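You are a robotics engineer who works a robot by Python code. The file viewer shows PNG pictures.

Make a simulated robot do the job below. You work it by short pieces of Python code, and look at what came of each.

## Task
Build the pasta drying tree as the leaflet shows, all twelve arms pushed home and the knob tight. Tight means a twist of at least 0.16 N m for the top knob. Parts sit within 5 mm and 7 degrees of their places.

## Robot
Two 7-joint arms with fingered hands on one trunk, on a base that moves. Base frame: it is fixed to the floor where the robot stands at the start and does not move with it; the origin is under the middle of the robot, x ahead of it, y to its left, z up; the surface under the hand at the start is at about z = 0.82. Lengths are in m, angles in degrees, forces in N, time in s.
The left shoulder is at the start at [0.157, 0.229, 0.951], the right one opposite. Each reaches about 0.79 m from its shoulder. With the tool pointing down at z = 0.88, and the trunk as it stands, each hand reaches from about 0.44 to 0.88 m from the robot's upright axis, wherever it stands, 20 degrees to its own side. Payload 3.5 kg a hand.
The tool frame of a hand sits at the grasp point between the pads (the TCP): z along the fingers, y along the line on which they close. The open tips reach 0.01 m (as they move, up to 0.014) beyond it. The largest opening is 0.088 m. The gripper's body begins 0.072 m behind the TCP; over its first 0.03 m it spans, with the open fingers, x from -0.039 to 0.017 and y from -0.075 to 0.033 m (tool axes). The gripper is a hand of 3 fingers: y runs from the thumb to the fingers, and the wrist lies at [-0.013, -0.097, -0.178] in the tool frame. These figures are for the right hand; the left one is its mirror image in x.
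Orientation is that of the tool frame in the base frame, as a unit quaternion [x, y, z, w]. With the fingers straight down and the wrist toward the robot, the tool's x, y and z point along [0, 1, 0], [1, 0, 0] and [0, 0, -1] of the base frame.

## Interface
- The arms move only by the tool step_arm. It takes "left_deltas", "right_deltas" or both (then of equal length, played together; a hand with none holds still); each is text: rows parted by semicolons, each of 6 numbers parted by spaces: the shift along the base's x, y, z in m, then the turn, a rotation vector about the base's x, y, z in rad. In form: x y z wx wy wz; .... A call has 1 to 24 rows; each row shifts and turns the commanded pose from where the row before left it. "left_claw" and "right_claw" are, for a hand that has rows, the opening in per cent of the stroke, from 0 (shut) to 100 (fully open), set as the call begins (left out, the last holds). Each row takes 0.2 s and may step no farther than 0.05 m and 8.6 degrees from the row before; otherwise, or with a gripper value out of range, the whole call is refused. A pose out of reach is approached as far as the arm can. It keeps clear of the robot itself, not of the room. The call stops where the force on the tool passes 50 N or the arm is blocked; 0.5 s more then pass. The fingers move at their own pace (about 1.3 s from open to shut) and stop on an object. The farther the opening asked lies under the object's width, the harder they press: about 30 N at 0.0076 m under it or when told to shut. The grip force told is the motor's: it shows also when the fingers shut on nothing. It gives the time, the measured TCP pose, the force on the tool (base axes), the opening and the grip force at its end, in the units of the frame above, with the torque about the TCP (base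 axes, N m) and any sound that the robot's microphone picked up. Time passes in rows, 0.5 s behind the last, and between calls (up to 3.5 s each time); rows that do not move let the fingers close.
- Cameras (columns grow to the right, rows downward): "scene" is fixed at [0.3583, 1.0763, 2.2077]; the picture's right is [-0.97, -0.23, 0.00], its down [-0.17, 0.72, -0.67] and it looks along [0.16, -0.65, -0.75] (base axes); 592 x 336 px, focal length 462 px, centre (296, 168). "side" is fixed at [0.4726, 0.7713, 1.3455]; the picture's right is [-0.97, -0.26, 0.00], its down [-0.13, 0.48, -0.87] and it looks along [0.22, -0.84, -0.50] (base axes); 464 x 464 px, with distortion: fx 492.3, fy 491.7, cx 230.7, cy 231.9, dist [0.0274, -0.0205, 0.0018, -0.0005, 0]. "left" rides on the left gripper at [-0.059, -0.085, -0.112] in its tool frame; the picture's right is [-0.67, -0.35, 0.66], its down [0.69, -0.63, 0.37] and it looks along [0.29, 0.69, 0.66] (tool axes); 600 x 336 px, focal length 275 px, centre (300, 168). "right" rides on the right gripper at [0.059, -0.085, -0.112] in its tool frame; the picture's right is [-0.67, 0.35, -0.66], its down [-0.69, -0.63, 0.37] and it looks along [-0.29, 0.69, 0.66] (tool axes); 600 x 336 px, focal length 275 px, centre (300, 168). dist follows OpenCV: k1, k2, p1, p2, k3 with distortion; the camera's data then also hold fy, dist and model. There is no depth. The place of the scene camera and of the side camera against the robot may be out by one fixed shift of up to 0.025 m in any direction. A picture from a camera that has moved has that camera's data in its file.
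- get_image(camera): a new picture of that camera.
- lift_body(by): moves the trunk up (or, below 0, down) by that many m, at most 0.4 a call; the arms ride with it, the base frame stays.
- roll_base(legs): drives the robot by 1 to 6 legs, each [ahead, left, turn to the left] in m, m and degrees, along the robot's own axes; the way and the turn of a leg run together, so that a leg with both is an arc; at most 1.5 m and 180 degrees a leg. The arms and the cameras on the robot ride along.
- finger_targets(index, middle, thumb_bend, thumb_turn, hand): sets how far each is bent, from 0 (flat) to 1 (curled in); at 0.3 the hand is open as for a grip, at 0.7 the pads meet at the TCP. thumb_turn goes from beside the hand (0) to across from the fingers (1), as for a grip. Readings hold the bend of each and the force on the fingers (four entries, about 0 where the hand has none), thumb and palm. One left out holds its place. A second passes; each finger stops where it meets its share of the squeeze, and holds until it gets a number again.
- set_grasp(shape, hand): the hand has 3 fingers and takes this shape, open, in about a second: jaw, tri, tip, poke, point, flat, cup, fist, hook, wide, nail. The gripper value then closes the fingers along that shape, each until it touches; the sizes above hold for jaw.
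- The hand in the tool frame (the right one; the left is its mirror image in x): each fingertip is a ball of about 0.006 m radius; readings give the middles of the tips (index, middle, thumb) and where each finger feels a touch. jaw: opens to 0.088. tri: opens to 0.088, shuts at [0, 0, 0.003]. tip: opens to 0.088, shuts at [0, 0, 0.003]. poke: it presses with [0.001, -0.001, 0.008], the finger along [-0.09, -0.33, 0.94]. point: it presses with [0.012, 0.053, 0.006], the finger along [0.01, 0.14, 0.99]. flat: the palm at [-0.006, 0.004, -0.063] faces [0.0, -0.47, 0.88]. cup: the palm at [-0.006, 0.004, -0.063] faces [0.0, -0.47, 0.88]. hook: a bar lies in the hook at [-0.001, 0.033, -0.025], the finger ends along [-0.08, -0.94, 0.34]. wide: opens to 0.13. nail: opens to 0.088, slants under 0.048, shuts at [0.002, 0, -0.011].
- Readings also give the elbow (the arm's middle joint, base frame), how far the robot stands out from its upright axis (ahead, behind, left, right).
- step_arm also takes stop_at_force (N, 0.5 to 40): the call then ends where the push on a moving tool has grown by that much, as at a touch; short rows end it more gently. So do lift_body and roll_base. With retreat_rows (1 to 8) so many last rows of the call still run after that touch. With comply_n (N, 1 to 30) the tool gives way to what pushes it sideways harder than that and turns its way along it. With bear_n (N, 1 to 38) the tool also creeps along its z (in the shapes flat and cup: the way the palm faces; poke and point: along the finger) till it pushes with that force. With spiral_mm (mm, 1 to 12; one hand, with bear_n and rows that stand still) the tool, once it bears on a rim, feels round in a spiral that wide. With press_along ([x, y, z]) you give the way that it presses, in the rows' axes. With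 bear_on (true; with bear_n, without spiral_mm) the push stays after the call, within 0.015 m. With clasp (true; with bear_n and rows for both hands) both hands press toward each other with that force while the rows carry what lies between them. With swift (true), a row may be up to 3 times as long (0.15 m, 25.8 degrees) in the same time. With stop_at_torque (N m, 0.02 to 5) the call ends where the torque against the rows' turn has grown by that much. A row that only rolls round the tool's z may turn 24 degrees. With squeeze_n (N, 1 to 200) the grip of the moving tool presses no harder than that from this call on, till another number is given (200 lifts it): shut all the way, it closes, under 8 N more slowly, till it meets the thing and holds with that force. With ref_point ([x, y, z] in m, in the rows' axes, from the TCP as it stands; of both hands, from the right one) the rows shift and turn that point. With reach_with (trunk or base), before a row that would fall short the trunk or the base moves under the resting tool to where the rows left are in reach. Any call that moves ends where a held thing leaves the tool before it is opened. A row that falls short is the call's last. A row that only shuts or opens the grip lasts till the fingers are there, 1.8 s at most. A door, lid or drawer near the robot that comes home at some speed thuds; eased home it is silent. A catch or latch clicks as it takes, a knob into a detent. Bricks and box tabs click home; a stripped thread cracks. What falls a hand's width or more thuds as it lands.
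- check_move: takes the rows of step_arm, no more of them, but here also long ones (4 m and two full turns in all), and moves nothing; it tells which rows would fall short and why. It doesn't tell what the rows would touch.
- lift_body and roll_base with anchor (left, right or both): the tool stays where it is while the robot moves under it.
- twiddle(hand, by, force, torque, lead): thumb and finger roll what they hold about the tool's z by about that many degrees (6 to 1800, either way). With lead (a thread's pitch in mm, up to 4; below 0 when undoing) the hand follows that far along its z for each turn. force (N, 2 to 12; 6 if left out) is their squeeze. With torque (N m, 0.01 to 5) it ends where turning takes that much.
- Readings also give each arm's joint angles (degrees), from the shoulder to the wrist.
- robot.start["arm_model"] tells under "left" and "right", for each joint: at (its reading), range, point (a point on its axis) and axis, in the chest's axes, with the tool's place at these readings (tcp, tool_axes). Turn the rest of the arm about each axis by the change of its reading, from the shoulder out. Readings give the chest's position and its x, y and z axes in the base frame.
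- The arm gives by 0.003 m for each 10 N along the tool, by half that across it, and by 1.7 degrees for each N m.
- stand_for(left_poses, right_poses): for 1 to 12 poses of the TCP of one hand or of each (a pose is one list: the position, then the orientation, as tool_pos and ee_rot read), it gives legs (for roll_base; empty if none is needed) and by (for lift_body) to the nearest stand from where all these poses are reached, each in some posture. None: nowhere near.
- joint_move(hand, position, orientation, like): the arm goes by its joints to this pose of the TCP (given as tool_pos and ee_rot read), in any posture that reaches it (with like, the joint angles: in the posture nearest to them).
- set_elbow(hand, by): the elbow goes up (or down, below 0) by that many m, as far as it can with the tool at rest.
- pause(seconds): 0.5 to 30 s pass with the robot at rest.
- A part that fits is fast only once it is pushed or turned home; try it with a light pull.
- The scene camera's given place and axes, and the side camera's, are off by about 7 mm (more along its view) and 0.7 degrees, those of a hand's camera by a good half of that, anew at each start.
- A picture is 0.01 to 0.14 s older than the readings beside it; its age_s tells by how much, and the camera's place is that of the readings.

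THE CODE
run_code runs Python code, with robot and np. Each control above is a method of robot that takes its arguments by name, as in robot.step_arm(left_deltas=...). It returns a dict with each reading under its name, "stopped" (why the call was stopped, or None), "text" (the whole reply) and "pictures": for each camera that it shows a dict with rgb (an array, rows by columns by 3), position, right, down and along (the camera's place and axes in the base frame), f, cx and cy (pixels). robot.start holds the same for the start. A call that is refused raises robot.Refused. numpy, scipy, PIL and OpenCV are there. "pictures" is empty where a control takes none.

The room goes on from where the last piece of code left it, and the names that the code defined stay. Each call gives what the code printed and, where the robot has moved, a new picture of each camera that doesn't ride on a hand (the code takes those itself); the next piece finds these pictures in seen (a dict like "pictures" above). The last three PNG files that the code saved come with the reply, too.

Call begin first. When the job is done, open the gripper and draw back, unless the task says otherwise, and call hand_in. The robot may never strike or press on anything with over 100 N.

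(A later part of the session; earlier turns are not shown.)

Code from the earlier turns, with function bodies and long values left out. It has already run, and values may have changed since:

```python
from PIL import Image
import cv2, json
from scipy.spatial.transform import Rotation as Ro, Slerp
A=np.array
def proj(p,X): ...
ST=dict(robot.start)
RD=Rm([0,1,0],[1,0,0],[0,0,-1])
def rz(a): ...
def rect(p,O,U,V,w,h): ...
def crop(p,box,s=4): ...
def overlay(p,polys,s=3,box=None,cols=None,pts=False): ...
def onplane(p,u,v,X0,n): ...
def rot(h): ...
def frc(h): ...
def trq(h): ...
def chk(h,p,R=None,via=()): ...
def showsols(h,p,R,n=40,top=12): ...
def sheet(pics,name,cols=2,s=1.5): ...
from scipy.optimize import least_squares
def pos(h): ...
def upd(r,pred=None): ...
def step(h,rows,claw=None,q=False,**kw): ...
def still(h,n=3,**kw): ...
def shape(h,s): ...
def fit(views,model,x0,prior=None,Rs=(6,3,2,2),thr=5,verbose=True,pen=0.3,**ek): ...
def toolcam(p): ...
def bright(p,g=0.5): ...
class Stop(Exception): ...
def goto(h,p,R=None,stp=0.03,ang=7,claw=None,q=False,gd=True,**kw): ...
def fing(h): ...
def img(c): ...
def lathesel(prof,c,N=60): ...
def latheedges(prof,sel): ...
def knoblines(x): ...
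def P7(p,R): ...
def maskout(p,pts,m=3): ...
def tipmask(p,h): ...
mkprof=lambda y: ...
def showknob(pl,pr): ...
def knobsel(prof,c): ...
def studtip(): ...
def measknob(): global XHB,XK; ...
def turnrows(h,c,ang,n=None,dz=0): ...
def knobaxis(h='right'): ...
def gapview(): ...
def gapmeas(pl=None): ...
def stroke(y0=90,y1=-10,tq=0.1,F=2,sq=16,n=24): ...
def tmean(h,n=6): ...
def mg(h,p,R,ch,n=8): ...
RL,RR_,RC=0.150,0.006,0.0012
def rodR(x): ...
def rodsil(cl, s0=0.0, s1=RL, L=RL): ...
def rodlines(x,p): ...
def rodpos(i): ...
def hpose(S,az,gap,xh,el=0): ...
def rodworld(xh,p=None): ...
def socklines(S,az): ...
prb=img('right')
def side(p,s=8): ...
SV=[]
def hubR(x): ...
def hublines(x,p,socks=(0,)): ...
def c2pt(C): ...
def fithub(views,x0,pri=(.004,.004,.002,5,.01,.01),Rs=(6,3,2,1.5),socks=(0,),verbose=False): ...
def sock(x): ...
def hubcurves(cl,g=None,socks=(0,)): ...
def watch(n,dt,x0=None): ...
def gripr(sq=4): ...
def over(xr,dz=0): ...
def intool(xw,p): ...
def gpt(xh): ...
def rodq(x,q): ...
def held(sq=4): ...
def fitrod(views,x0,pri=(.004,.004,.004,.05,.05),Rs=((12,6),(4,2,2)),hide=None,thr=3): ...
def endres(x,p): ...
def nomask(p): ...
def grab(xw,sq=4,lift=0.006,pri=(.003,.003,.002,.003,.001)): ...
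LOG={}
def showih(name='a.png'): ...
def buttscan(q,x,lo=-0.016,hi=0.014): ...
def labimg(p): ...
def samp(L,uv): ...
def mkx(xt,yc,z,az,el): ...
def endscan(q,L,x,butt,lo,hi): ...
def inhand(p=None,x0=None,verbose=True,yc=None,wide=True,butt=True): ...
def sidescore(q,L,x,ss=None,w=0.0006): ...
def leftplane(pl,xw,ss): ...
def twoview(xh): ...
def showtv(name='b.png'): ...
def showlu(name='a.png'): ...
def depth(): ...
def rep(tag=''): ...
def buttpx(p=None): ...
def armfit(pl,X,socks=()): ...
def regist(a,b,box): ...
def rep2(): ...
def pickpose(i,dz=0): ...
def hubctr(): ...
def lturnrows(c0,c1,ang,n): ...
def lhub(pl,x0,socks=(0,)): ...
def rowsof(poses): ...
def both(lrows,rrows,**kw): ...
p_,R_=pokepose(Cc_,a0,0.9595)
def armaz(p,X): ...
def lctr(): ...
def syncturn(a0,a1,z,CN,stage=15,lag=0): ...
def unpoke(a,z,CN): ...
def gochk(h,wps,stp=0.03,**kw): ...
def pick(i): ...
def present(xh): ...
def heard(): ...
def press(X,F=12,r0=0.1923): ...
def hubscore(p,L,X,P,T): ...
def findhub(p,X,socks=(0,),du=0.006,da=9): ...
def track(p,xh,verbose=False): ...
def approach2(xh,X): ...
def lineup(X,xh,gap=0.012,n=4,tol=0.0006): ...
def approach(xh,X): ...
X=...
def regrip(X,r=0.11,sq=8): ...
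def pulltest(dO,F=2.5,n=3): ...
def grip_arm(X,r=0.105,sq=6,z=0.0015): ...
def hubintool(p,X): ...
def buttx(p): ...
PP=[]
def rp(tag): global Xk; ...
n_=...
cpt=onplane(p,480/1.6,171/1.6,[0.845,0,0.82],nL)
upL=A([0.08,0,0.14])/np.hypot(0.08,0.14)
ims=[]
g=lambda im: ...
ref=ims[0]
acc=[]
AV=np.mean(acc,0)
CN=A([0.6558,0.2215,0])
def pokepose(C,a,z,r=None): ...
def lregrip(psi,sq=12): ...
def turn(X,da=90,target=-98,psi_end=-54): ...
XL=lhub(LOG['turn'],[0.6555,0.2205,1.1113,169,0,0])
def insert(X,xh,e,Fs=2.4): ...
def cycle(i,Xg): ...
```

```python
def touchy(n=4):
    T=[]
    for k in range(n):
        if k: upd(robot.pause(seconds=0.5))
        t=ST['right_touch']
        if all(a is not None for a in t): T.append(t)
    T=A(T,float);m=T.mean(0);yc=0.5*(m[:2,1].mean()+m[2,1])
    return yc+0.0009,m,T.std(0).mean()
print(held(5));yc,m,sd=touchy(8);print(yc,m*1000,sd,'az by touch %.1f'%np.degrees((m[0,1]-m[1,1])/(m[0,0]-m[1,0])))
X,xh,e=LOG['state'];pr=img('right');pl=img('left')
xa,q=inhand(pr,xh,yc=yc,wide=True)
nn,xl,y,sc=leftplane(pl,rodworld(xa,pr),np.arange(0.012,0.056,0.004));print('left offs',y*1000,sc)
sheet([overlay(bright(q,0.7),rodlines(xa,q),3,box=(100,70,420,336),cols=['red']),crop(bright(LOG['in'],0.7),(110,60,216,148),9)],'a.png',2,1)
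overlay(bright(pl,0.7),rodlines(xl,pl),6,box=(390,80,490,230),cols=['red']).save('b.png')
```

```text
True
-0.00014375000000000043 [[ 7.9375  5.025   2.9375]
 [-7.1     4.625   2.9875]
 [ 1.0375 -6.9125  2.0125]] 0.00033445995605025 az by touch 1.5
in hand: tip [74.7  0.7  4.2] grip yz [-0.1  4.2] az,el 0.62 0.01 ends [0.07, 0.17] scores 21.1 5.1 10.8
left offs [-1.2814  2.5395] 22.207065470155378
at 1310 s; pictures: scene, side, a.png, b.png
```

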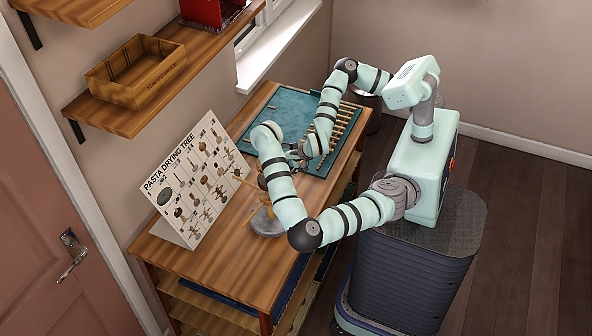

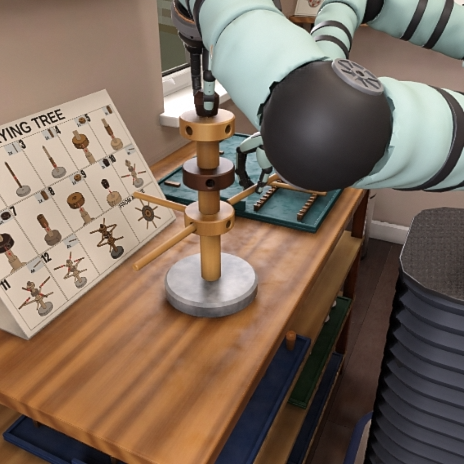

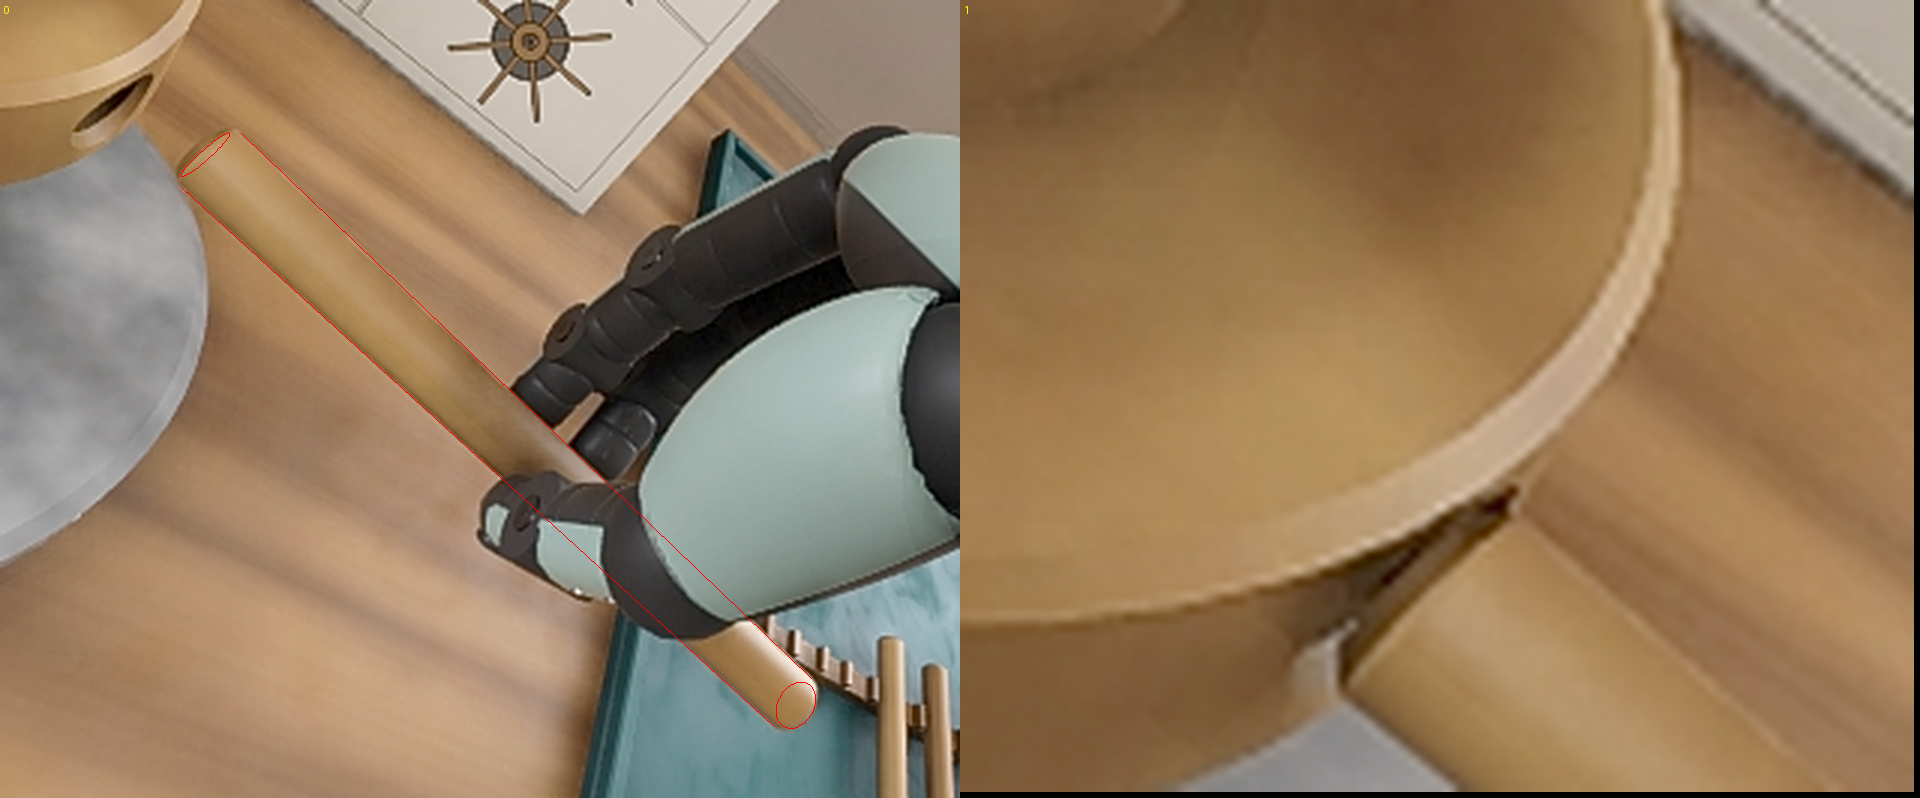

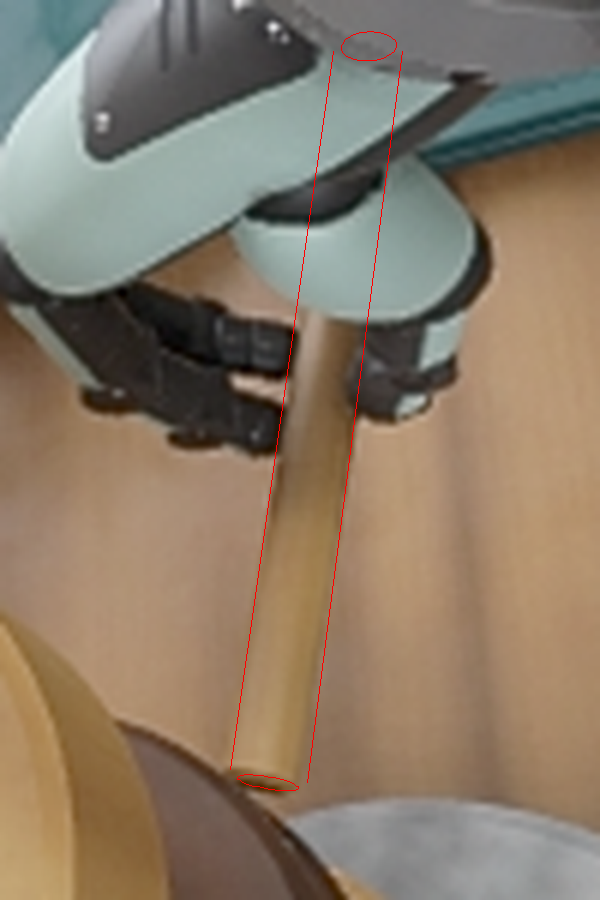

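```python
def track(p,xh,verbose=False):
    yc=LOG['yc'];xf=LOG['xf'];LOG['ih']=p;q=toolcam(p);q.pop('mask',None);L=labimg(q);z0=gpt(xh)[2]
    un=lambda y:mkx(xf,yc,*y);par=lambda x:np.r_[gpt(x)[2],x[3:]]
    sc0,dz,a=max((sidescore(q,L,un([z0+dz/1000,xh[3]+np.radians(a),xh[4]])),dz,a) for a in np.arange(-5,5.1,0.5) for dz in np.arange(-1.8,1.9,0.6))
    x=un([z0+dz/1000,xh[3]+np.radians(a),xh[4]])
    def solve(x,RR,bt):
        P,T=rodsil(rodR(x).inv().apply(q['position']-x[:3]));e=(P[:,0]>RL-0.002)&bt
        k=(P[:,0]>0.002)&(P[:,0]<RL-0.006)&((P[:,0]<x[0]-0.018)|(P[:,0]>x[0]+0.058));P,T=np.r_[P[k],P[e],P[e]],np.r_[T[k],T[e],T[e]]
        return un(fit([q],lambda y,p:(un(y)[:3]+rodR(un(y)).apply(P),rodR(un(y)).apply(T)),par(x),prior=(.002,.02,.02 if bt else 1e-4),Rs=RR,verbose=False,thr=2))
    xa=solve(x,(2,2),False);s2,c2=endscan(q,L,xa,True,-0.007,0.007)
    d=rodR(xa).apply([1,0,0]);tgt=proj(q,[xa[:3],xa[:3]+d*(RL+s2)])
    xb=un(least_squares(lambda y:(proj(q,[un(y)[:3],un(y)[:3]+rodR(un(y)).apply([RL,0,0])])-tgt).ravel(),par(xa),x_scale=[1e-3,1e-2,1e-2]).x);xb=solve(xb,(2,1.5),True)
    er=endres(xb,q);dv=np.linalg.norm(xb[:3]-xa[:3]);ok=er[1]<0.35 and c2>2.5 and dv<0.006
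    if verbose or dv>0.001 or not ok: print('  track: no-butt',(xa[:3]*1000).round(1),'butt',(xb[:3]*1000).round(1),er,'score %.1f'%c2,'used' if ok else 'NOT used')
    x=xb if ok else xa;LOG['xh']=x;return x
def settouch(n=5):
    yc,m,sd=touchy(n);LOG['yc']=yc;print('  touch: yc %.2f'%(yc*1000),'az %.1f'%np.degrees((m[0,1]-m[1,1])/(m[0,0]-m[1,0])),'z',(m[:,2]*1000).round(1))
LOG['xf']=0.0756;LOG['yc']=yc
xh=track(img('right'),xa,True)
try:
    X,xh,e=lineup(X,xh,n=4,tol=0.0009);LOG['state']=(X,xh,e);insert(X,xh,e)
finally:
    showlu('b.png');sheet([LOG[k] for k in('in','home','after') if k in LOG]+[img('left')],'a.png',2,1.3)
```

```text
track: no-butt [75.6  0.7  4.2] butt [75.6  1.2  5. ] [2.02, 0.14] score 10.2 used
  hub [   0.6561    0.2194    0.9595 -101.8712] tip (gap,side,up) [11.5  4.   2.1] angles [-0.1 -0.5] in hand [75.6  1.2  5. ] grip z 4.2 (np.float64(4.98), np.float64(5.58))
  track: no-butt [75.6  0.4  5. ] butt [75.6 -0.2  4.1] [2.59, 0.14] score 10.2 used
  hub [   0.6557    0.2192    0.9595 -101.6539] tip (gap,side,up) [11.  -1.3  1.3] angles [ 0.8 -1.2] in hand [75.6 -0.2  4.1] grip z 4.1 (np.float64(4.93), np.float64(5.67))
  hub [   0.6555    0.2195    0.9599 -101.3377] tip (gap,side,up) [10.8 -0.6 -0.1] angles [-0.3  0.3] in hand [75.6 -0.3  4. ] grip z 4.1 (np.float64(4.95), np.float64(5.35))
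  in depth 6.8 Fax 0.3 F [ 0.1 -0.3  0.2] left [-0.7 -0.1  0.8] [2.4, 2.4, 4.7] []
  slide depth 20.8 Fax -0.8 F [1.4 0.6 0.5] left [ 0.2  0.2 -0.5] [2.6, 2.3, 4.9] []
  push depth 22.4 Fax -0.1 F [-0.6  0.2 -0.5] left [-0.  -0.4 -0.6] [2.6, 2.3, 4.8] []
  push depth 24.1 Fax 0.5 F [-0.  -0.5  0.1] left [-0.2  0.2 -0.8] [2.7, 2.3, 4.8] []
  push depth 25.9 Fax 2.4 F [-0.9 -2.3  0.9] left [0.2 0.4 0.9] [1.9, 1.5, 3.5] []
at 1323 s; pictures: scene, side, b.png, a.png
```

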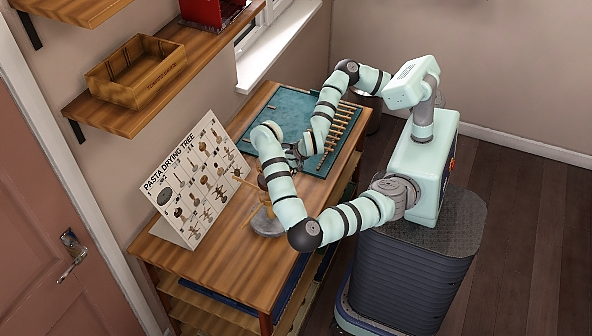

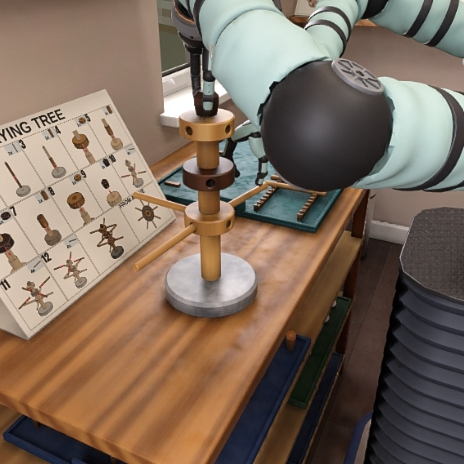

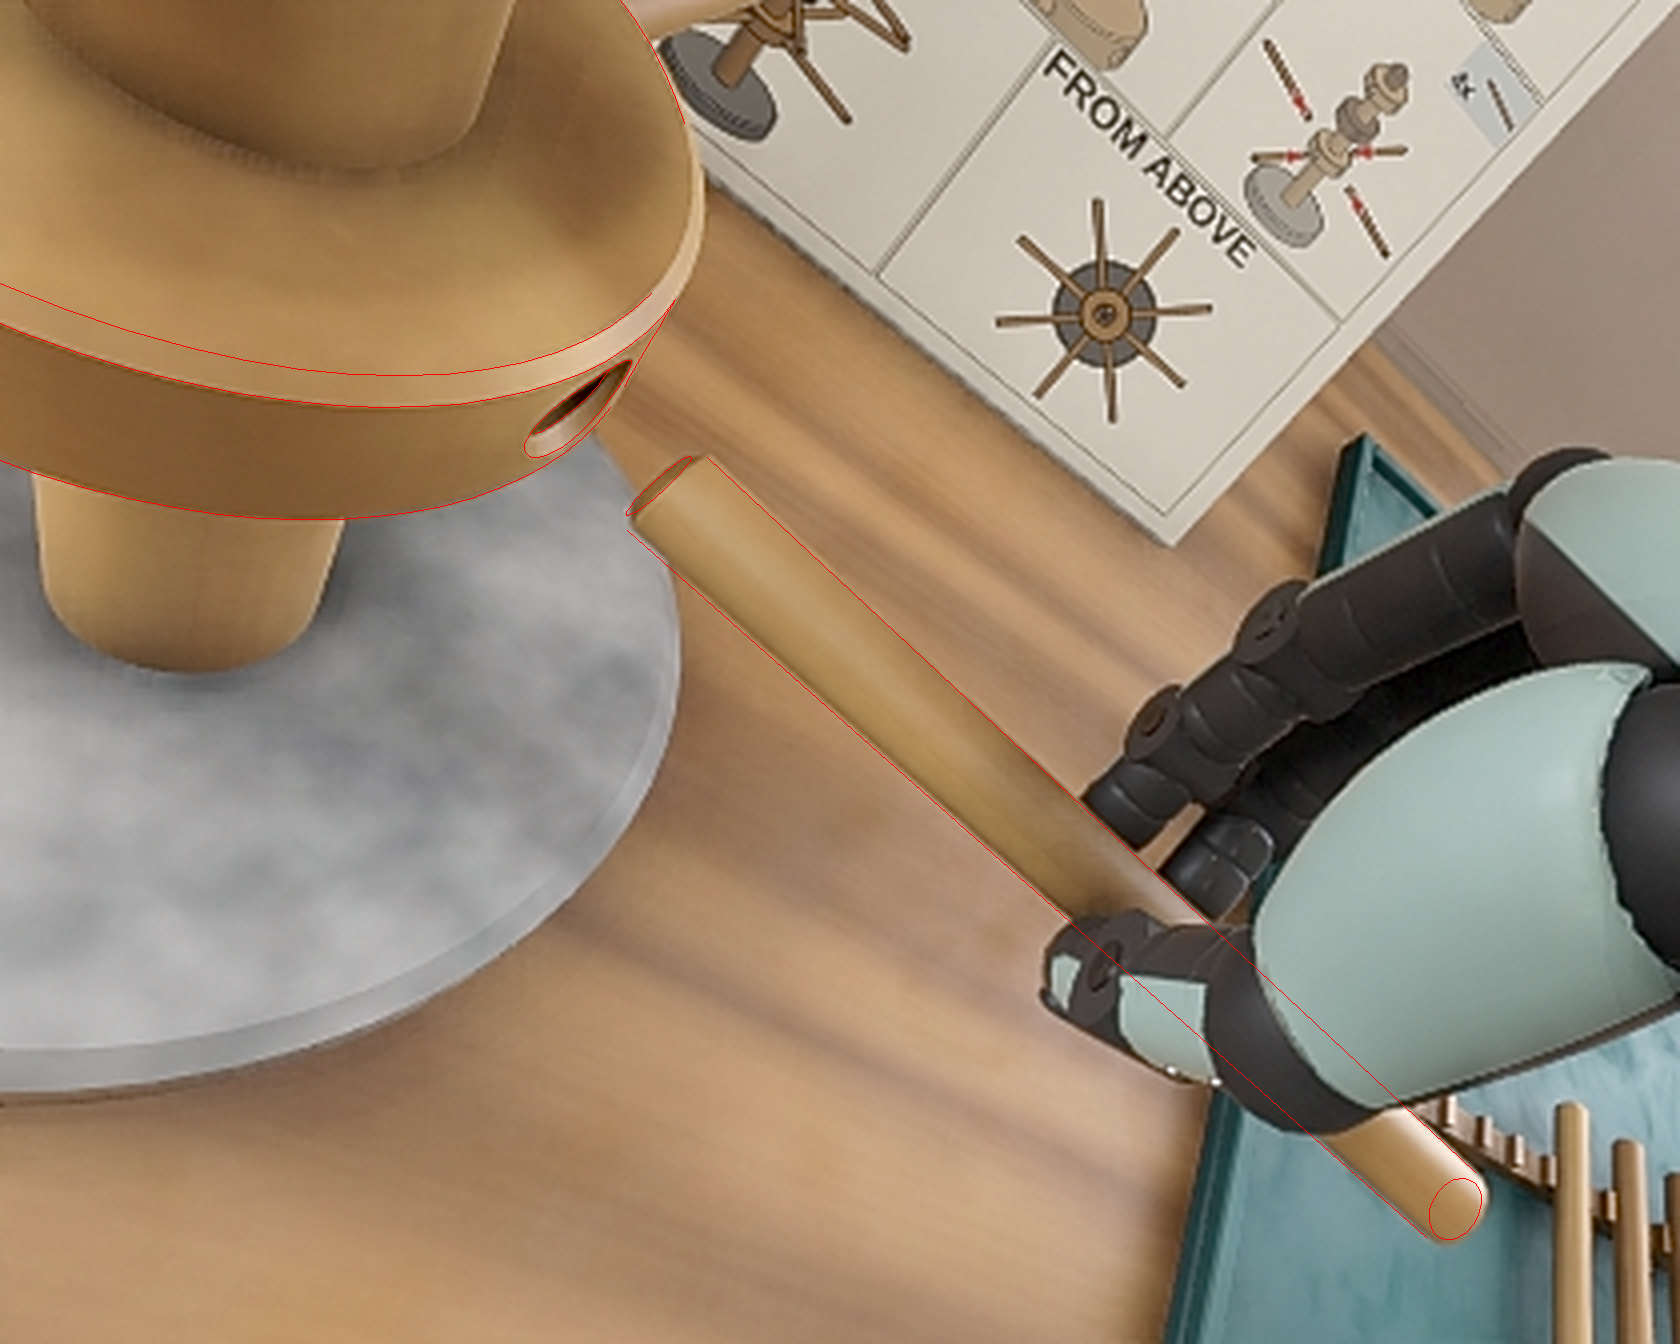

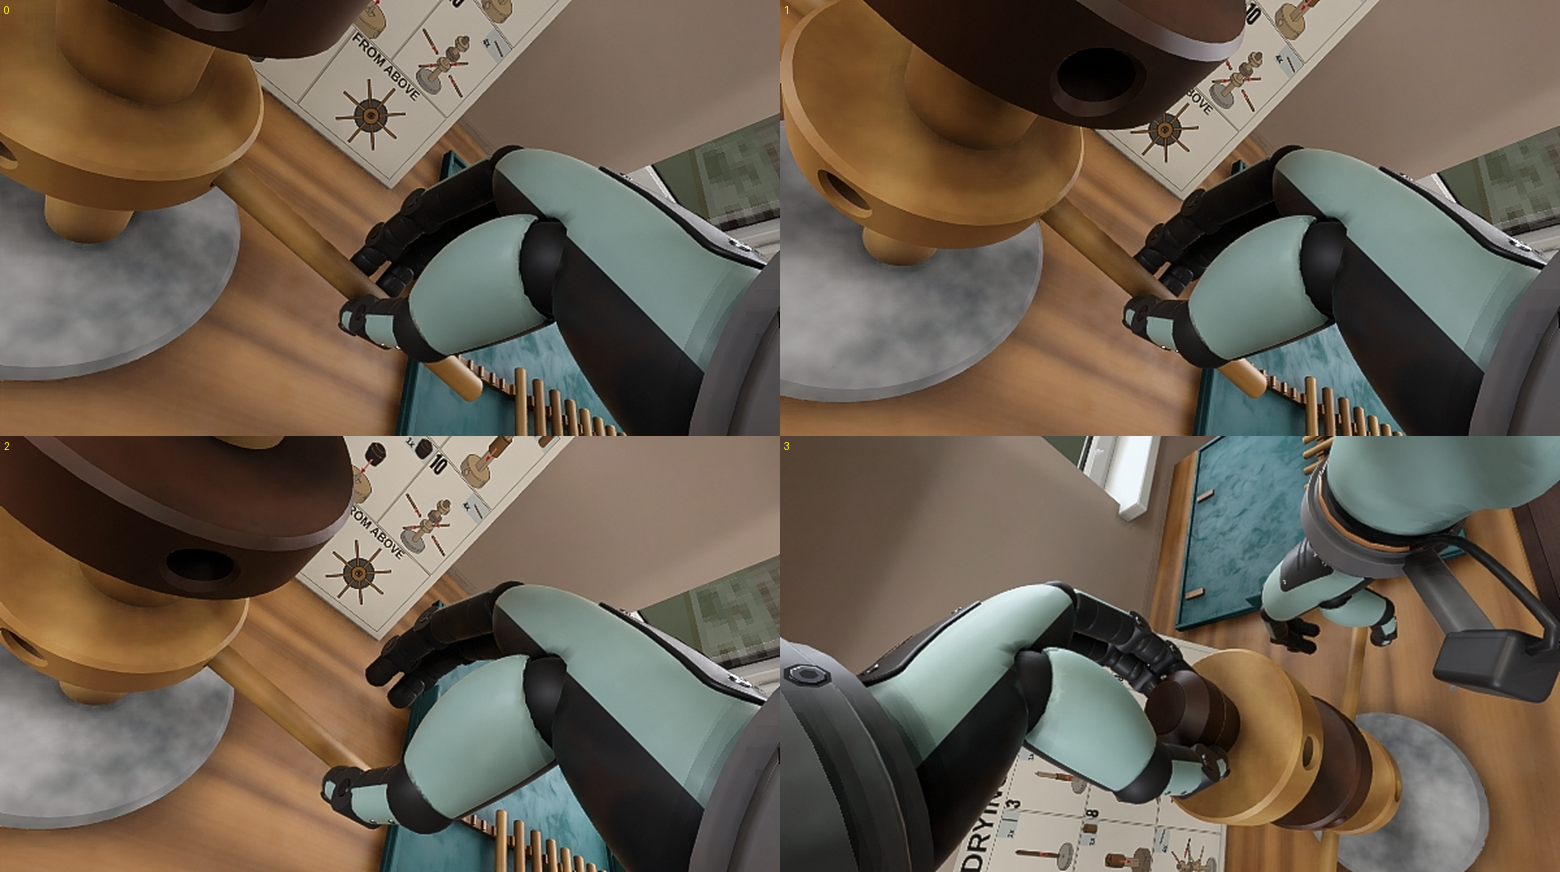

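```python
dO=rz(X[3]).apply([1,0,0]);C0=X[:3].copy();Rk=rz(X[3]+180)*RD;RkL=rz(X[3])*RD
gochk('right',[(pos('right')+dO*0.05,rot('right')),(C0+dO*0.225+[0,0,0.03],Rk)]);shape('right','fist')
gochk('right',[(C0+dO*0.212+[0,0,-0.041],Rk)],stp=0.02,stop_at_force=3)
still('left',2,claw=66,q=True);goto('left',pos('left')+[0,0,0.045],stp=0.012,stop_at_force=3,q=True)
wl=[([0.67,0.32,1.17],rz(-75)*RD),(C0-dO*0.225+[0,0,0.08],RkL),(C0-dO*0.215+[0,0,-0.041],RkL)]
print(chk('left',*wl[-1],via=wl[:-1]),wl[-1][0]);showsols('left',*wl[-1],top=5)
```

```text
every row is in reach [0.6978 0.4303 0.9189]
50 [ 74.  73. -73.  52. -83. 112.  34.] [0.45 0.47 1.14]
45 [ 67.  70. -55.  52. -98. 119.  34.] [0.45 0.47 1.12]
39 [  91.   72. -108.   52.  -58.  104.   30.] [0.46 0.46 1.18]
36 [  60.   66.  -38.   51. -115.  128.   32.] [0.45 0.47 1.09]
23 [  56.   60.  -20.   51. -137.  141.   25.] [0.45 0.46 1.07]
at 1336 s; pictures: scene, side
```

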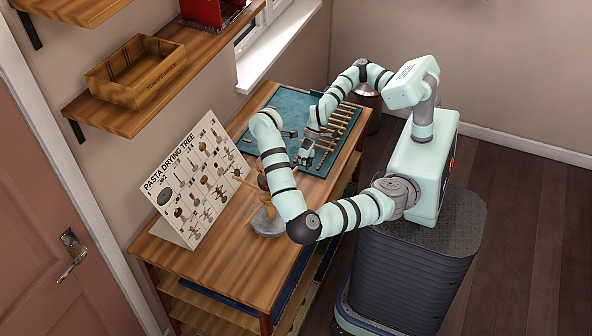

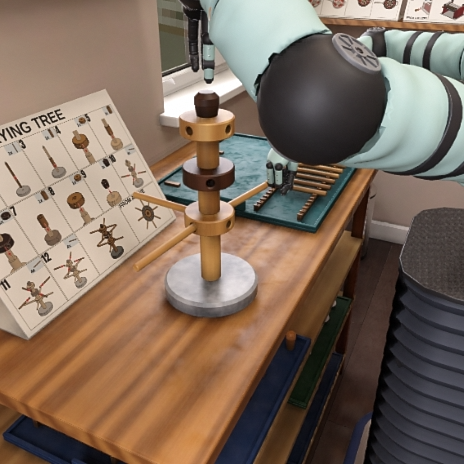

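```python
gochk('left',wl[:2]);shape('left','fist')
goto('left',C0-dO*0.222+[0,0,-0.041],RkL,stp=0.02,stop_at_force=3)
plb=img('left');prb2=img('right')
r=step('left',[np.r_[dO*0.002,0,0,0]]*17,stop_at_force=1.8);fing('left');print('left radius',(C0-pos('left'))@dO)
r=step('right',[np.r_[-dO*0.002,0,0,0]]*13,stop_at_force=1.8);fing('right');print('right radius',(pos('right')-C0)@dO)
sheet([plb,prb2,img('left'),img('right')],'a.png',2,1.5)
```

```text
left t=1346 pos [0.699  0.4371 0.9188] ypr [-101.6    0.3   -0.2] F [-0.4  0.6  0.6] T [-0.01 -0.02  0.  ] open 0.0002 grip 0.1 q [71, 72, -67, 50, -88, 115, 32] | stops so far: 1
   elbow [0.451 0.47  1.135] clear 0.191
left t=1350 pos [0.6942 0.4065 0.92  ] ypr [-101.8   -0.    -0.2] F [0.2 1.4 0.2] T [-0.13  0.02 -0.01] open 0.0803 grip 0.1 q [69, 74, -63, 61, -86, 109, 42] STOPPED: stopped in row 17 (left hand): the force on the tool changed by as much as was asked; the commanded pose now lies on the row's line, as far along as the tool got | stops so far: 1
  tips [[-0.0044, -0.0054, -0.0493], [0.008, -0.0057, -0.0478], [-0.0167, 0.0143, -0.0155]] F [1.9, 0.0, 0.0, 0.0] touch [[-0.0078, 0.0274, -0.0409], None, None]
left radius 0.1908961004773827
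right t=1352 pos [0.6147 0.0288 0.9195] ypr [78.8 -0.  -0.1] F [ 0.4 -0.2 -0.4] T [0.03 0.02 0.01] open 0.0000 grip 0.1 q [87, 44, -76, 109, 96, -54, 19] STOPPED: stopped in row 11 (right hand): the force on the tool changed by as much as was asked; the commanded pose now lies on the row's line, as far along as the tool got | stops so far: 1
  tips [[0.0052, -0.0044, -0.048], [-0.0083, -0.0052, -0.0479], [0.0172, 0.0147, -0.0164]] F [0.1, 0.0, 0.0, 0.1] touch [[0.007, 0.0065, 0.0029], [-0.0076, 0.0063, 0.0027], [-0.001, -0.0048, 0.0023]]
right radius 0.19497870858458063
at 1352 s; pictures: scene, side, a.png
```

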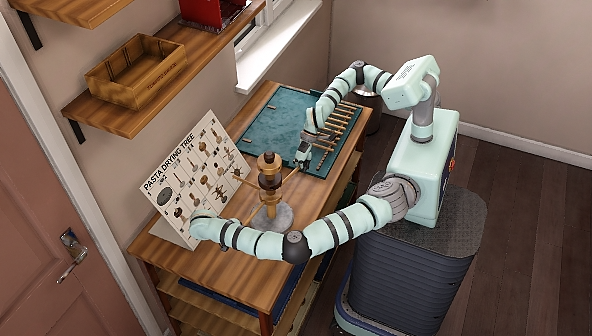

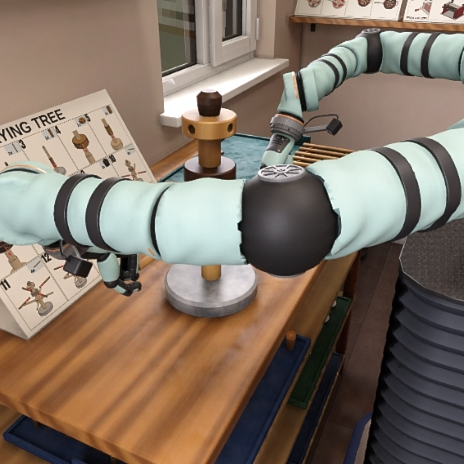

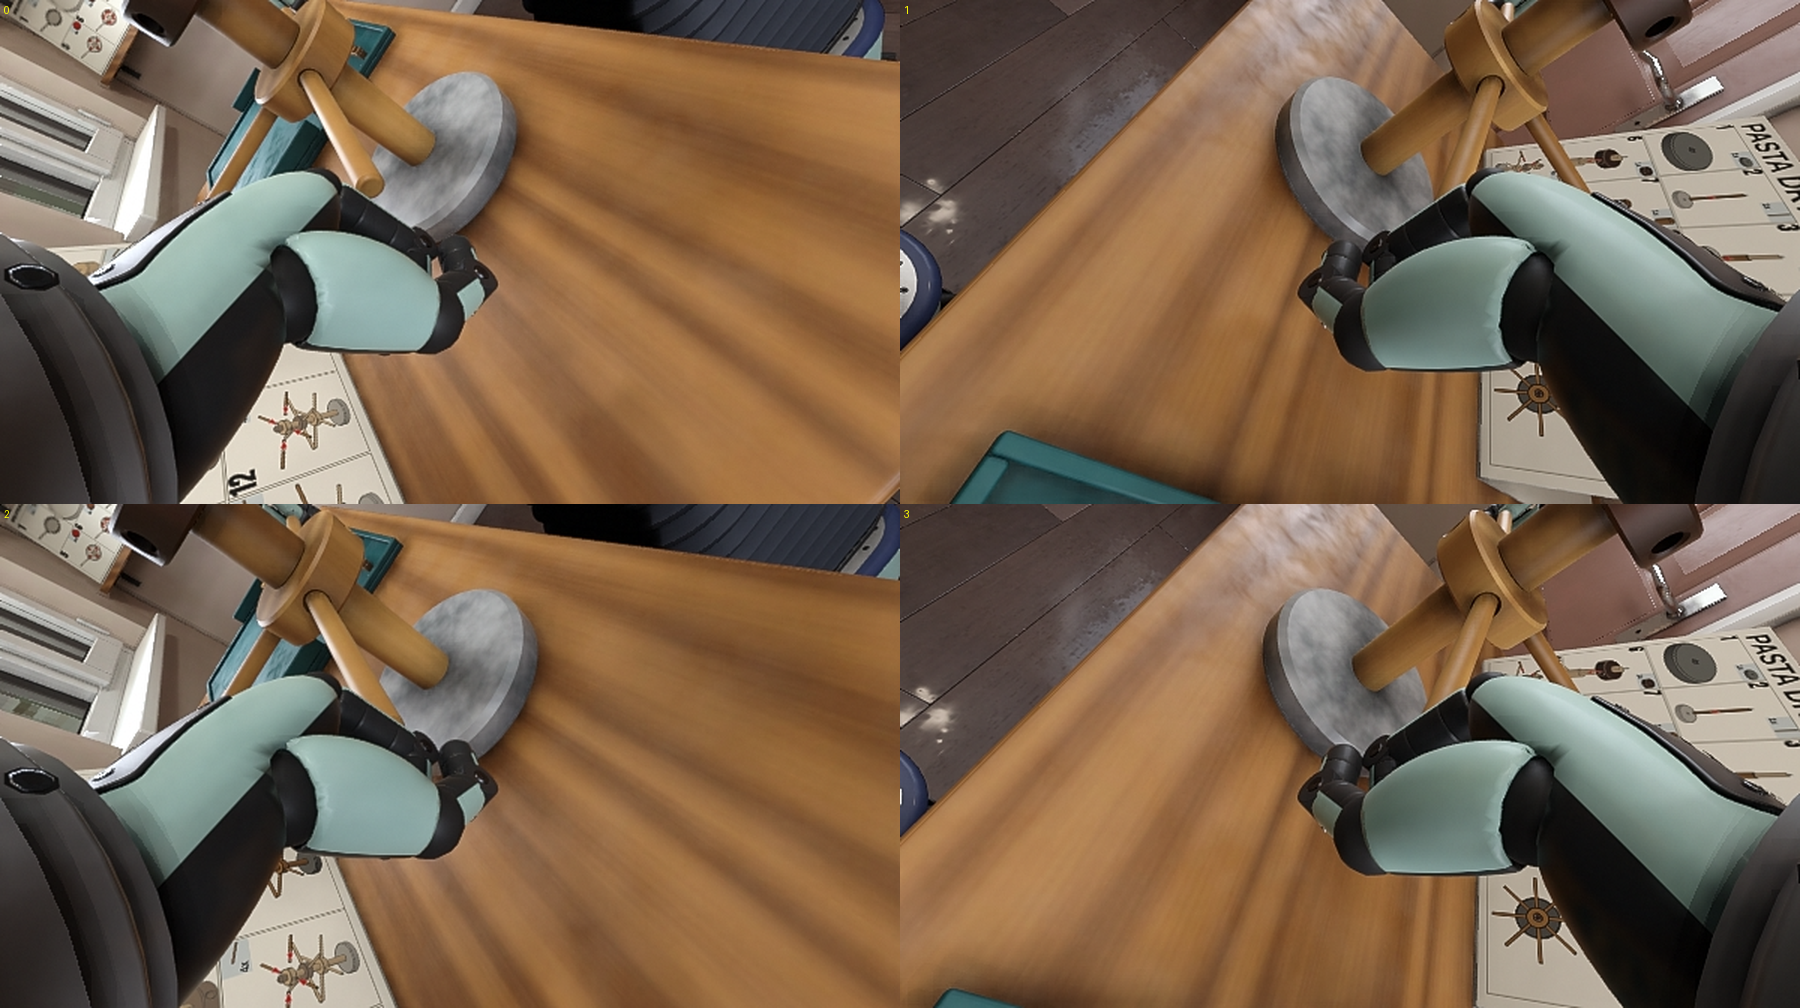

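```python
step('left',[np.r_[-dO*0.004,0,0,0]]*7,q=True);step('right',[np.r_[dO*0.004,0,0,0]]*8,q=True)
pl=img('left');pr=img('right')
sheet([crop(bright(pl,0.7),(170,20,290,160),7),crop(bright(pr,0.7),(320,20,440,160),7)],'a.png',2,1)
for p,sg in((pl,-1),(pr,1)):
    az=X[3]+(180 if sg<0 else 0);d=rz(az).apply([1,0,0]);xw=np.r_[C0+d*0.016,np.radians(az),-0.01]
    nn,xl,y,sc=leftplane(p,xw,np.arange(0.035,0.13,0.006));print(p['cam'],y*1000,sc,proj(p,xl[:3]+rodR(xl).apply([RL,0,0])))
```

```text
left [0.5607 8.0265] 30.500104990818368 [[250.2896 129.6676]]
right [-3.5086  0.5417] 24.26255865779336 [[371.579  130.1967]]
at 1356 s; pictures: scene, side, a.png
```

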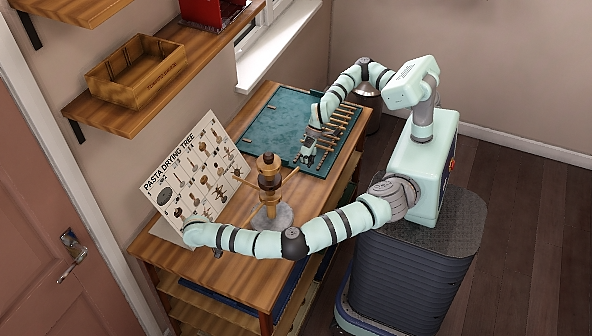

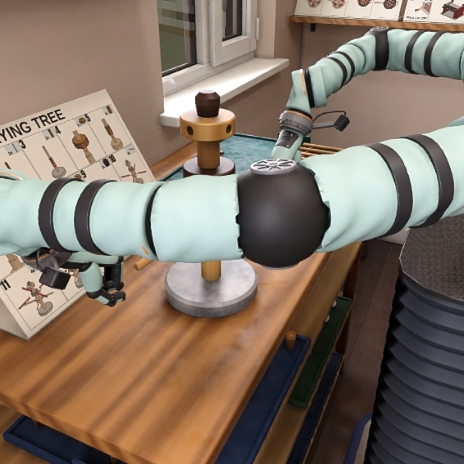

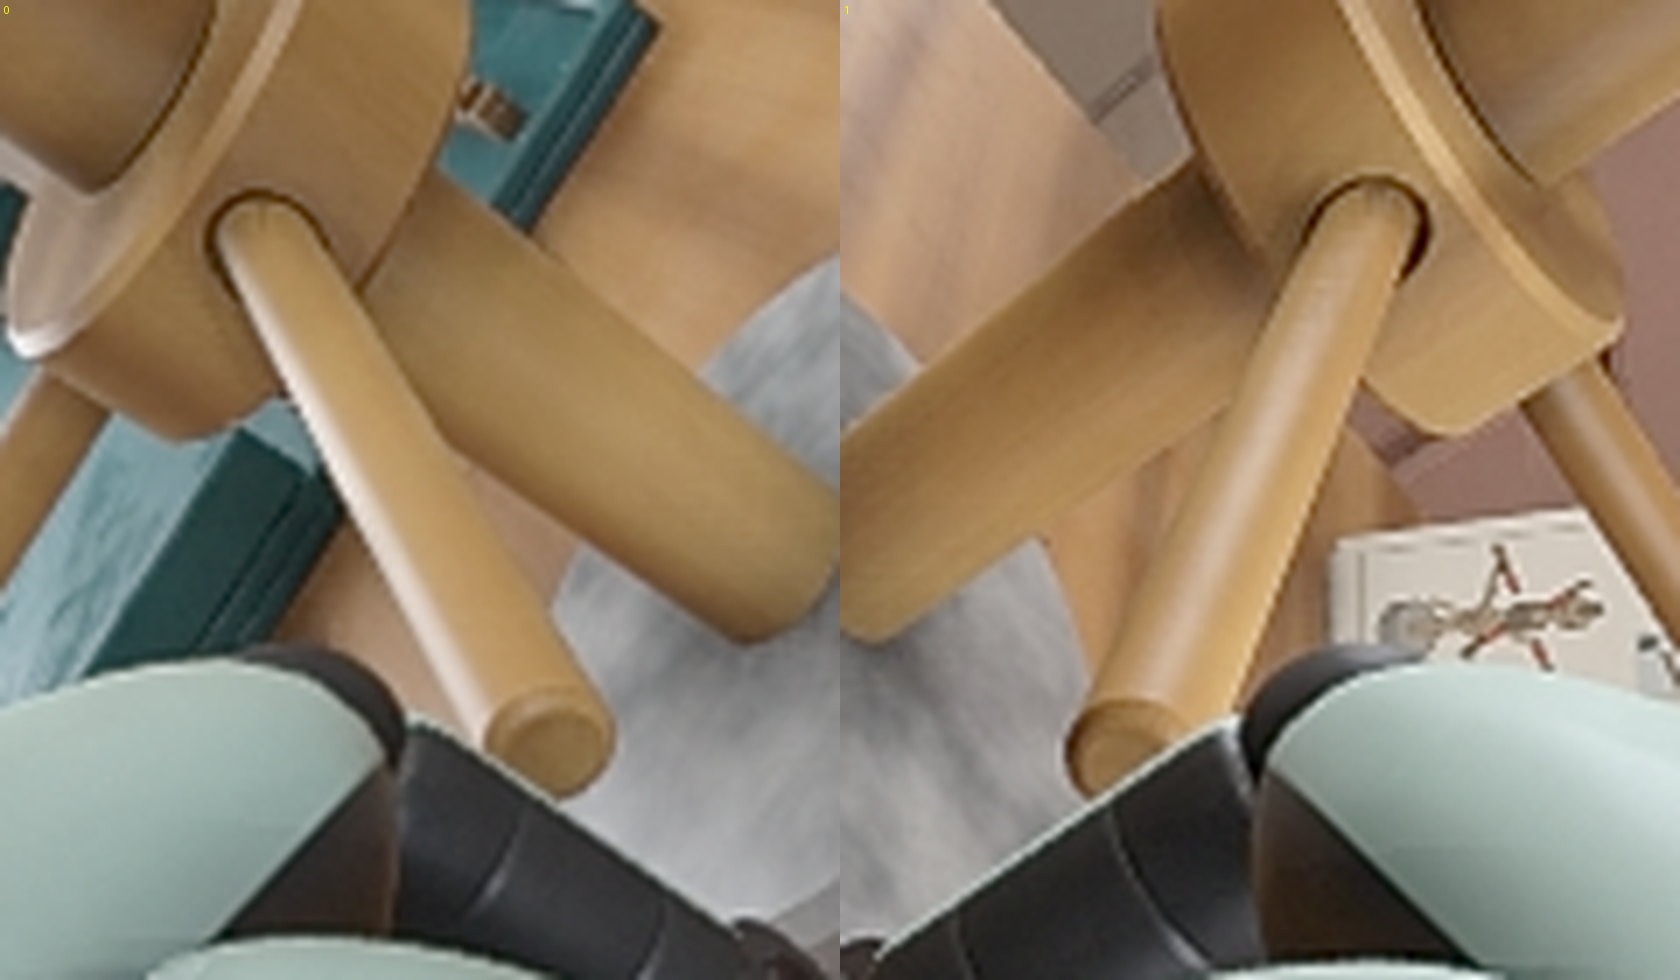

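```python
BL=onplane(pl,248.9,126.6,C0-dO*0.166,dO);BR=onplane(pr,361.4,128.6,C0+dO*0.166,dO);sd_=np.cross([0,0,1],dO)
print('left end side,z',(BL-C0)@sd_,BL[2],'right end',(BR-C0)@sd_,BR[2])
gl=A([0.0012,0.027,-0.039]);gr=A([-0.0005,0.027,-0.039])
goto('left',BL-dO*0.006-RkL.apply(gl),RkL,stp=0.006,stop_at_force=3,q=True);goto('right',BR+dO*0.006-Rk.apply(gr),Rk,stp=0.006,stop_at_force=3,q=True)
def two(d,n=1):
    both([np.r_[dO*d,0,0,0]]*n+[np.zeros(6)]*2,[np.r_[-dO*d,0,0,0]]*n+[np.zeros(6)]*2)
    FL,FR=frc('left'),frc('right');print('span %.1f'%(1000*(pos('right')-pos('left'))@dO),'FL',FL.round(1),'FR',FR.round(1),'fingers',ST['left_finger forces'][:2],ST['right_finger forces'][:2],heard());return -FL@dO,FR@dO
for k in range(9):
    a,b=two(0.001)
    if min(a,b)>5 or max(a,b)>7: break
fing('left');fing('right')
```

```text
left end side,z -0.007825429631707468 0.9558745490812047 right end -0.0036060438561093776 0.954378318698465
span 396.2 FL [-0.5  0.  -1. ] FR [0.2 0.4 0.3] fingers [0.1, 0.1] [0.1, 0.1] []
span 393.6 FL [ 0.4  1.3 -0.4] FR [ 0.1  0.  -0.1] fingers [0.1, 0.1] [0.0, 0.0] []
span 391.4 FL [-0.3  0.6  0.3] FR [-0.   0.6  0.6] fingers [0.0, 0.1] [0.0, 0.0] []
span 389.4 FL [0.4 1.  0.4] FR [0.1 0.4 0.3] fingers [0.0, 0.6] [0.1, 0.1] []
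span 387.8 FL [0.3 0.7 0.1] FR [-0.7 -0.  -0.7] fingers [0.0, 1.1] [0.0, 0.2] []
span 386.1 FL [0.6 3.5 0.4] FR [-0.7 -3.6  0.2] fingers [0.0, 4.2] [2.0, 1.0] []
span 384.9 FL [1.2 8.  1.2] FR [-1.3 -6.5  0.4] fingers [0.1, 7.3] [5.6, 1.5] []
  tips [[-0.0049, -0.0041, -0.0478], [0.01, -0.0063, -0.0484], [-0.0167, 0.0143, -0.0155]] F [0.1, 7.3, 0.0, 0.1] touch [None, [0.0067, 0.0287, -0.0412], None]
  tips [[0.004, -0.0049, -0.0493], [-0.0093, -0.0058, -0.0494], [0.0172, 0.0147, -0.0164]] F [5.6, 1.5, 0.1, 0.0] touch [[0.0046, 0.0259, -0.0417], [-0.0037, 0.027, -0.0395], None]
at 1364 s; pictures: scene, side
```

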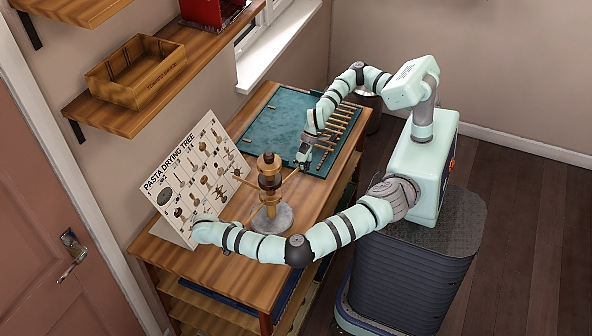

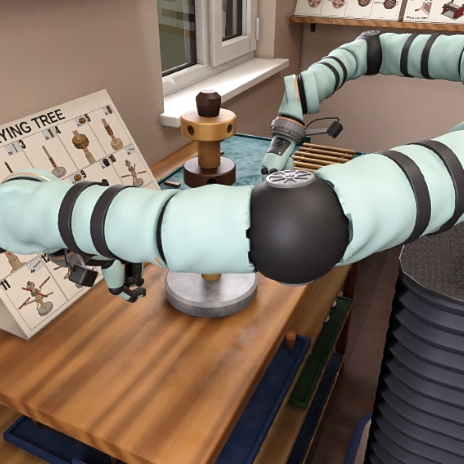

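```python
for k in range(14):
    a,b=two(0.0007)
    lat=max(np.linalg.norm(frc(h)-dO*(frc(h)@dO)) for h in('left','right'))
    if max(a,b)>29 or lat>5 or abs(a-b)>6: break
fing('left');fing('right')
two(-0.001,4);two(-0.001,3);two(-0.004,6)
```

```text
span 384.5 FL [2.2 8.1 0.2] FR [-2.3 -8.   0.7] fingers [0.0, 8.7] [6.7, 3.4] []
span 384.0 FL [ 1.9 11.5 -0.1] FR [ -2.7 -11.9   0.8] fingers [0.0, 11.6] [9.1, 2.4] []
span 383.4 FL [ 2.7 13.   1. ] FR [ -1.5 -13.7  -0.6] fingers [0.0, 13.0] [10.9, 3.5] []
span 382.9 FL [ 2.7 16.7 -0.3] FR [ -3.5 -17.1  -0.4] fingers [0.0, 16.7] [14.1, 5.5] []
span 382.4 FL [ 4.5 21.3  0.5] FR [ -5.4 -19.2   0.3] fingers [0.0, 19.5] [15.6, 6.0] []
span 381.8 FL [ 4.1 24.   1. ] FR [ -3.9 -23.8   0.4] fingers [0.0, 22.8] [15.5, 9.2] []
span 381.5 FL [ 4.6 24.8  1.5] FR [ -5.4 -24.3   0.4] fingers [0.1, 23.7] [17.1, 6.9] []
span 381.5 FL [ 5.9 28.9  0.7] FR [ -5.7 -29.   -0.1] fingers [0.1, 27.4] [21.1, 7.9] []
  tips [[-0.0049, -0.0041, -0.0478], [0.0079, -0.0058, -0.0481], [-0.0167, 0.0143, -0.0155]] F [0.1, 27.4, 0.0, 0.0] touch [None, [0.007, 0.0278, -0.0407], None]
  tips [[0.0039, -0.0037, -0.0484], [-0.007, -0.0061, -0.0487], [0.0172, 0.0147, -0.0164]] F [21.1, 7.9, 0.0, 0.0] touch [[0.0054, 0.0264, -0.0405], [-0.0043, 0.0267, -0.0395], None]
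span 388.2 FL [ 3.5 16.2  1.4] FR [ -3.3 -15.5  -0.1] fingers [0.0, 15.5] [12.5, 2.0] []
span 389.6 FL [0.8 4.2 1.6] FR [-0.1 -3.   0.2] fingers [0.0, 4.0] [2.0, 0.6] []
span 436.8 FL [-0.7  0.3 -0.1] FR [-0.2  0.3 -0.2] fingers [0.0, 0.0] [0.1, 0.0] []
at 1377 s; pictures: scene, side
```

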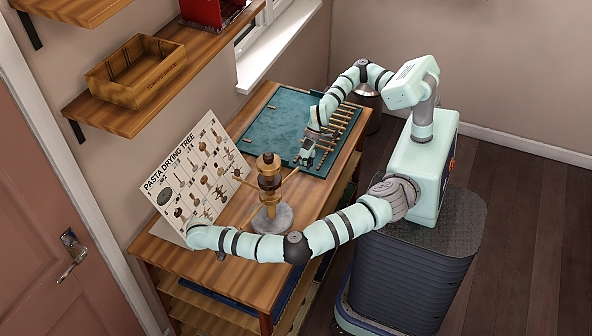

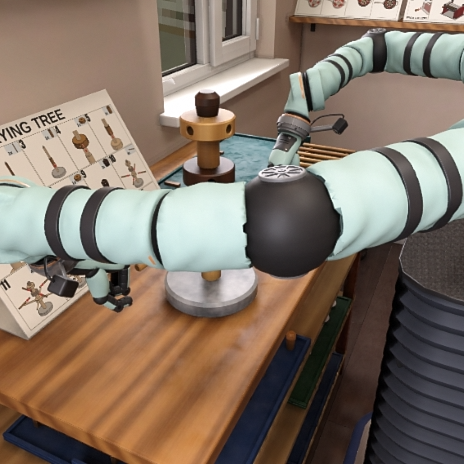

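```python
def lreturn(psi):
    gochk('left',[(pos('left')+[0,0,0.0]+0*dO+[0,0,0.10],rot('left')),(np.r_[pos('left')[:2],1.19],rot('left'))])
    shape('left','tri');still('left',2,claw=66,q=True)
    gochk('left',[(np.r_[CN[:2],1.195],rz(psi)*RD)])
    pl=img('left');XL,sc=findhub(pl,[CN[0],CN[1],1.1115,170 if psi>-100 else 80,0,0],du=0.007,da=8);print('  top hub',XL[:4],sc)
    r=goto('left',np.r_[XL[:2],1.1432],stp=0.01,stop_at_force=3,q=True)
    if r['stopped']: raise Stop('left touched')
    still('left',1,claw=0,squeeze_n=6,q=True);still('left',3,claw=0,squeeze_n=12,q=True);print('  left grip: open %.4f'%ST['left_opening'],'F',frc('left').round(1),'T',trq('left').round(2))
    return XL
XL=lreturn(-60)
R_=rz(X[3]+90)*RD
gochk('right',[(C0+dO*0.215+[0,0,0.035],rot('right')),(C0+dO*0.17+[0,0,0.035],R_)]);shape('right','tri');still('right',2,claw=36,q=True)
gochk('right',[(C0+dO*0.11+[0,0,0.03],R_)])
X3=X.copy();X3[3]+=np.degrees(-0.0036/0.166)
dO=grip_arm(X3,r=0.10,z=0.0005);P0=pos('right').copy();Xk=X.copy();PP=[]
rp('start');n_=0
for k in range(3):
    step('right',[np.r_[dO*0.00075,0,0,0]]*2+[np.zeros(6)]*2,q=True);rp('pull');n_+=1
    if -frc('right')@dO>2.8: break
for k in range(n_+3):
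    step('right',[np.r_[-dO*0.00075,0,0,0]]*2+[np.zeros(6)]*2,q=True);rp('push')
    if frc('right')@dO>2.5: break
still('right',2,claw=45,q=True);goto('right',pos('right')+[0,0,0.03]+dO*0.01,stp=0.01,stop_at_force=3,q=True)
```

```text
left t=1380 pos [0.6894 0.4367 1.1856] ypr [-101.3   -0.2    0. ] F [-0.4  0.2 -0.3] T [ 0.02 -0.03 -0.01] open 0.0805 grip 0.0 q [126, 65, -143, 27, -78, 164, -8] | left hand out of reach, approached as far as the arm can: row 6 (row 6: joint 3, 6 at its end (1 is at the shoulder); short by 0.007 m and 0.0 degrees) / stops so far: 1
Traceback (most recent call last):
  File "code182", line 10, in <module>
    XL=lreturn(-60)
  File "code182", line 2, in lreturn
    gochk('left',[(pos('left')+[0,0,0.0]+0*dO+[0,0,0.10],rot('left')),(np.r_[pos('left')[:2],1.19],rot('left'))])
    ~~~~~^^^^^^^^^^^^^^^^^^^^^^^^^^^^^^^^^^^^^^^^^^^^^^^^^^^^^^^^^^^^^^^^^^^^^^^^^^^^^^^^^^^^^^^^^^^^^^^^^^^^^^^^
  File "code164", line 4, in gochk
    for w_ in wps: goto(h,*w_,stp=stp,q=True,**kw)
                   ~~~~^^^^^^^^^^^^^^^^^^^^^^^^^^^
  File "code58", line 24, in goto
    if 'short' in r['text'] or 'leant' in r['text']: brief(h,r);raise Stop('short/leant')
                                                                ^^^^^^^^^^^^^^^^^^^^^^^^^
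Stop: short/leant
at 1380 s; pictures: scene, side
```

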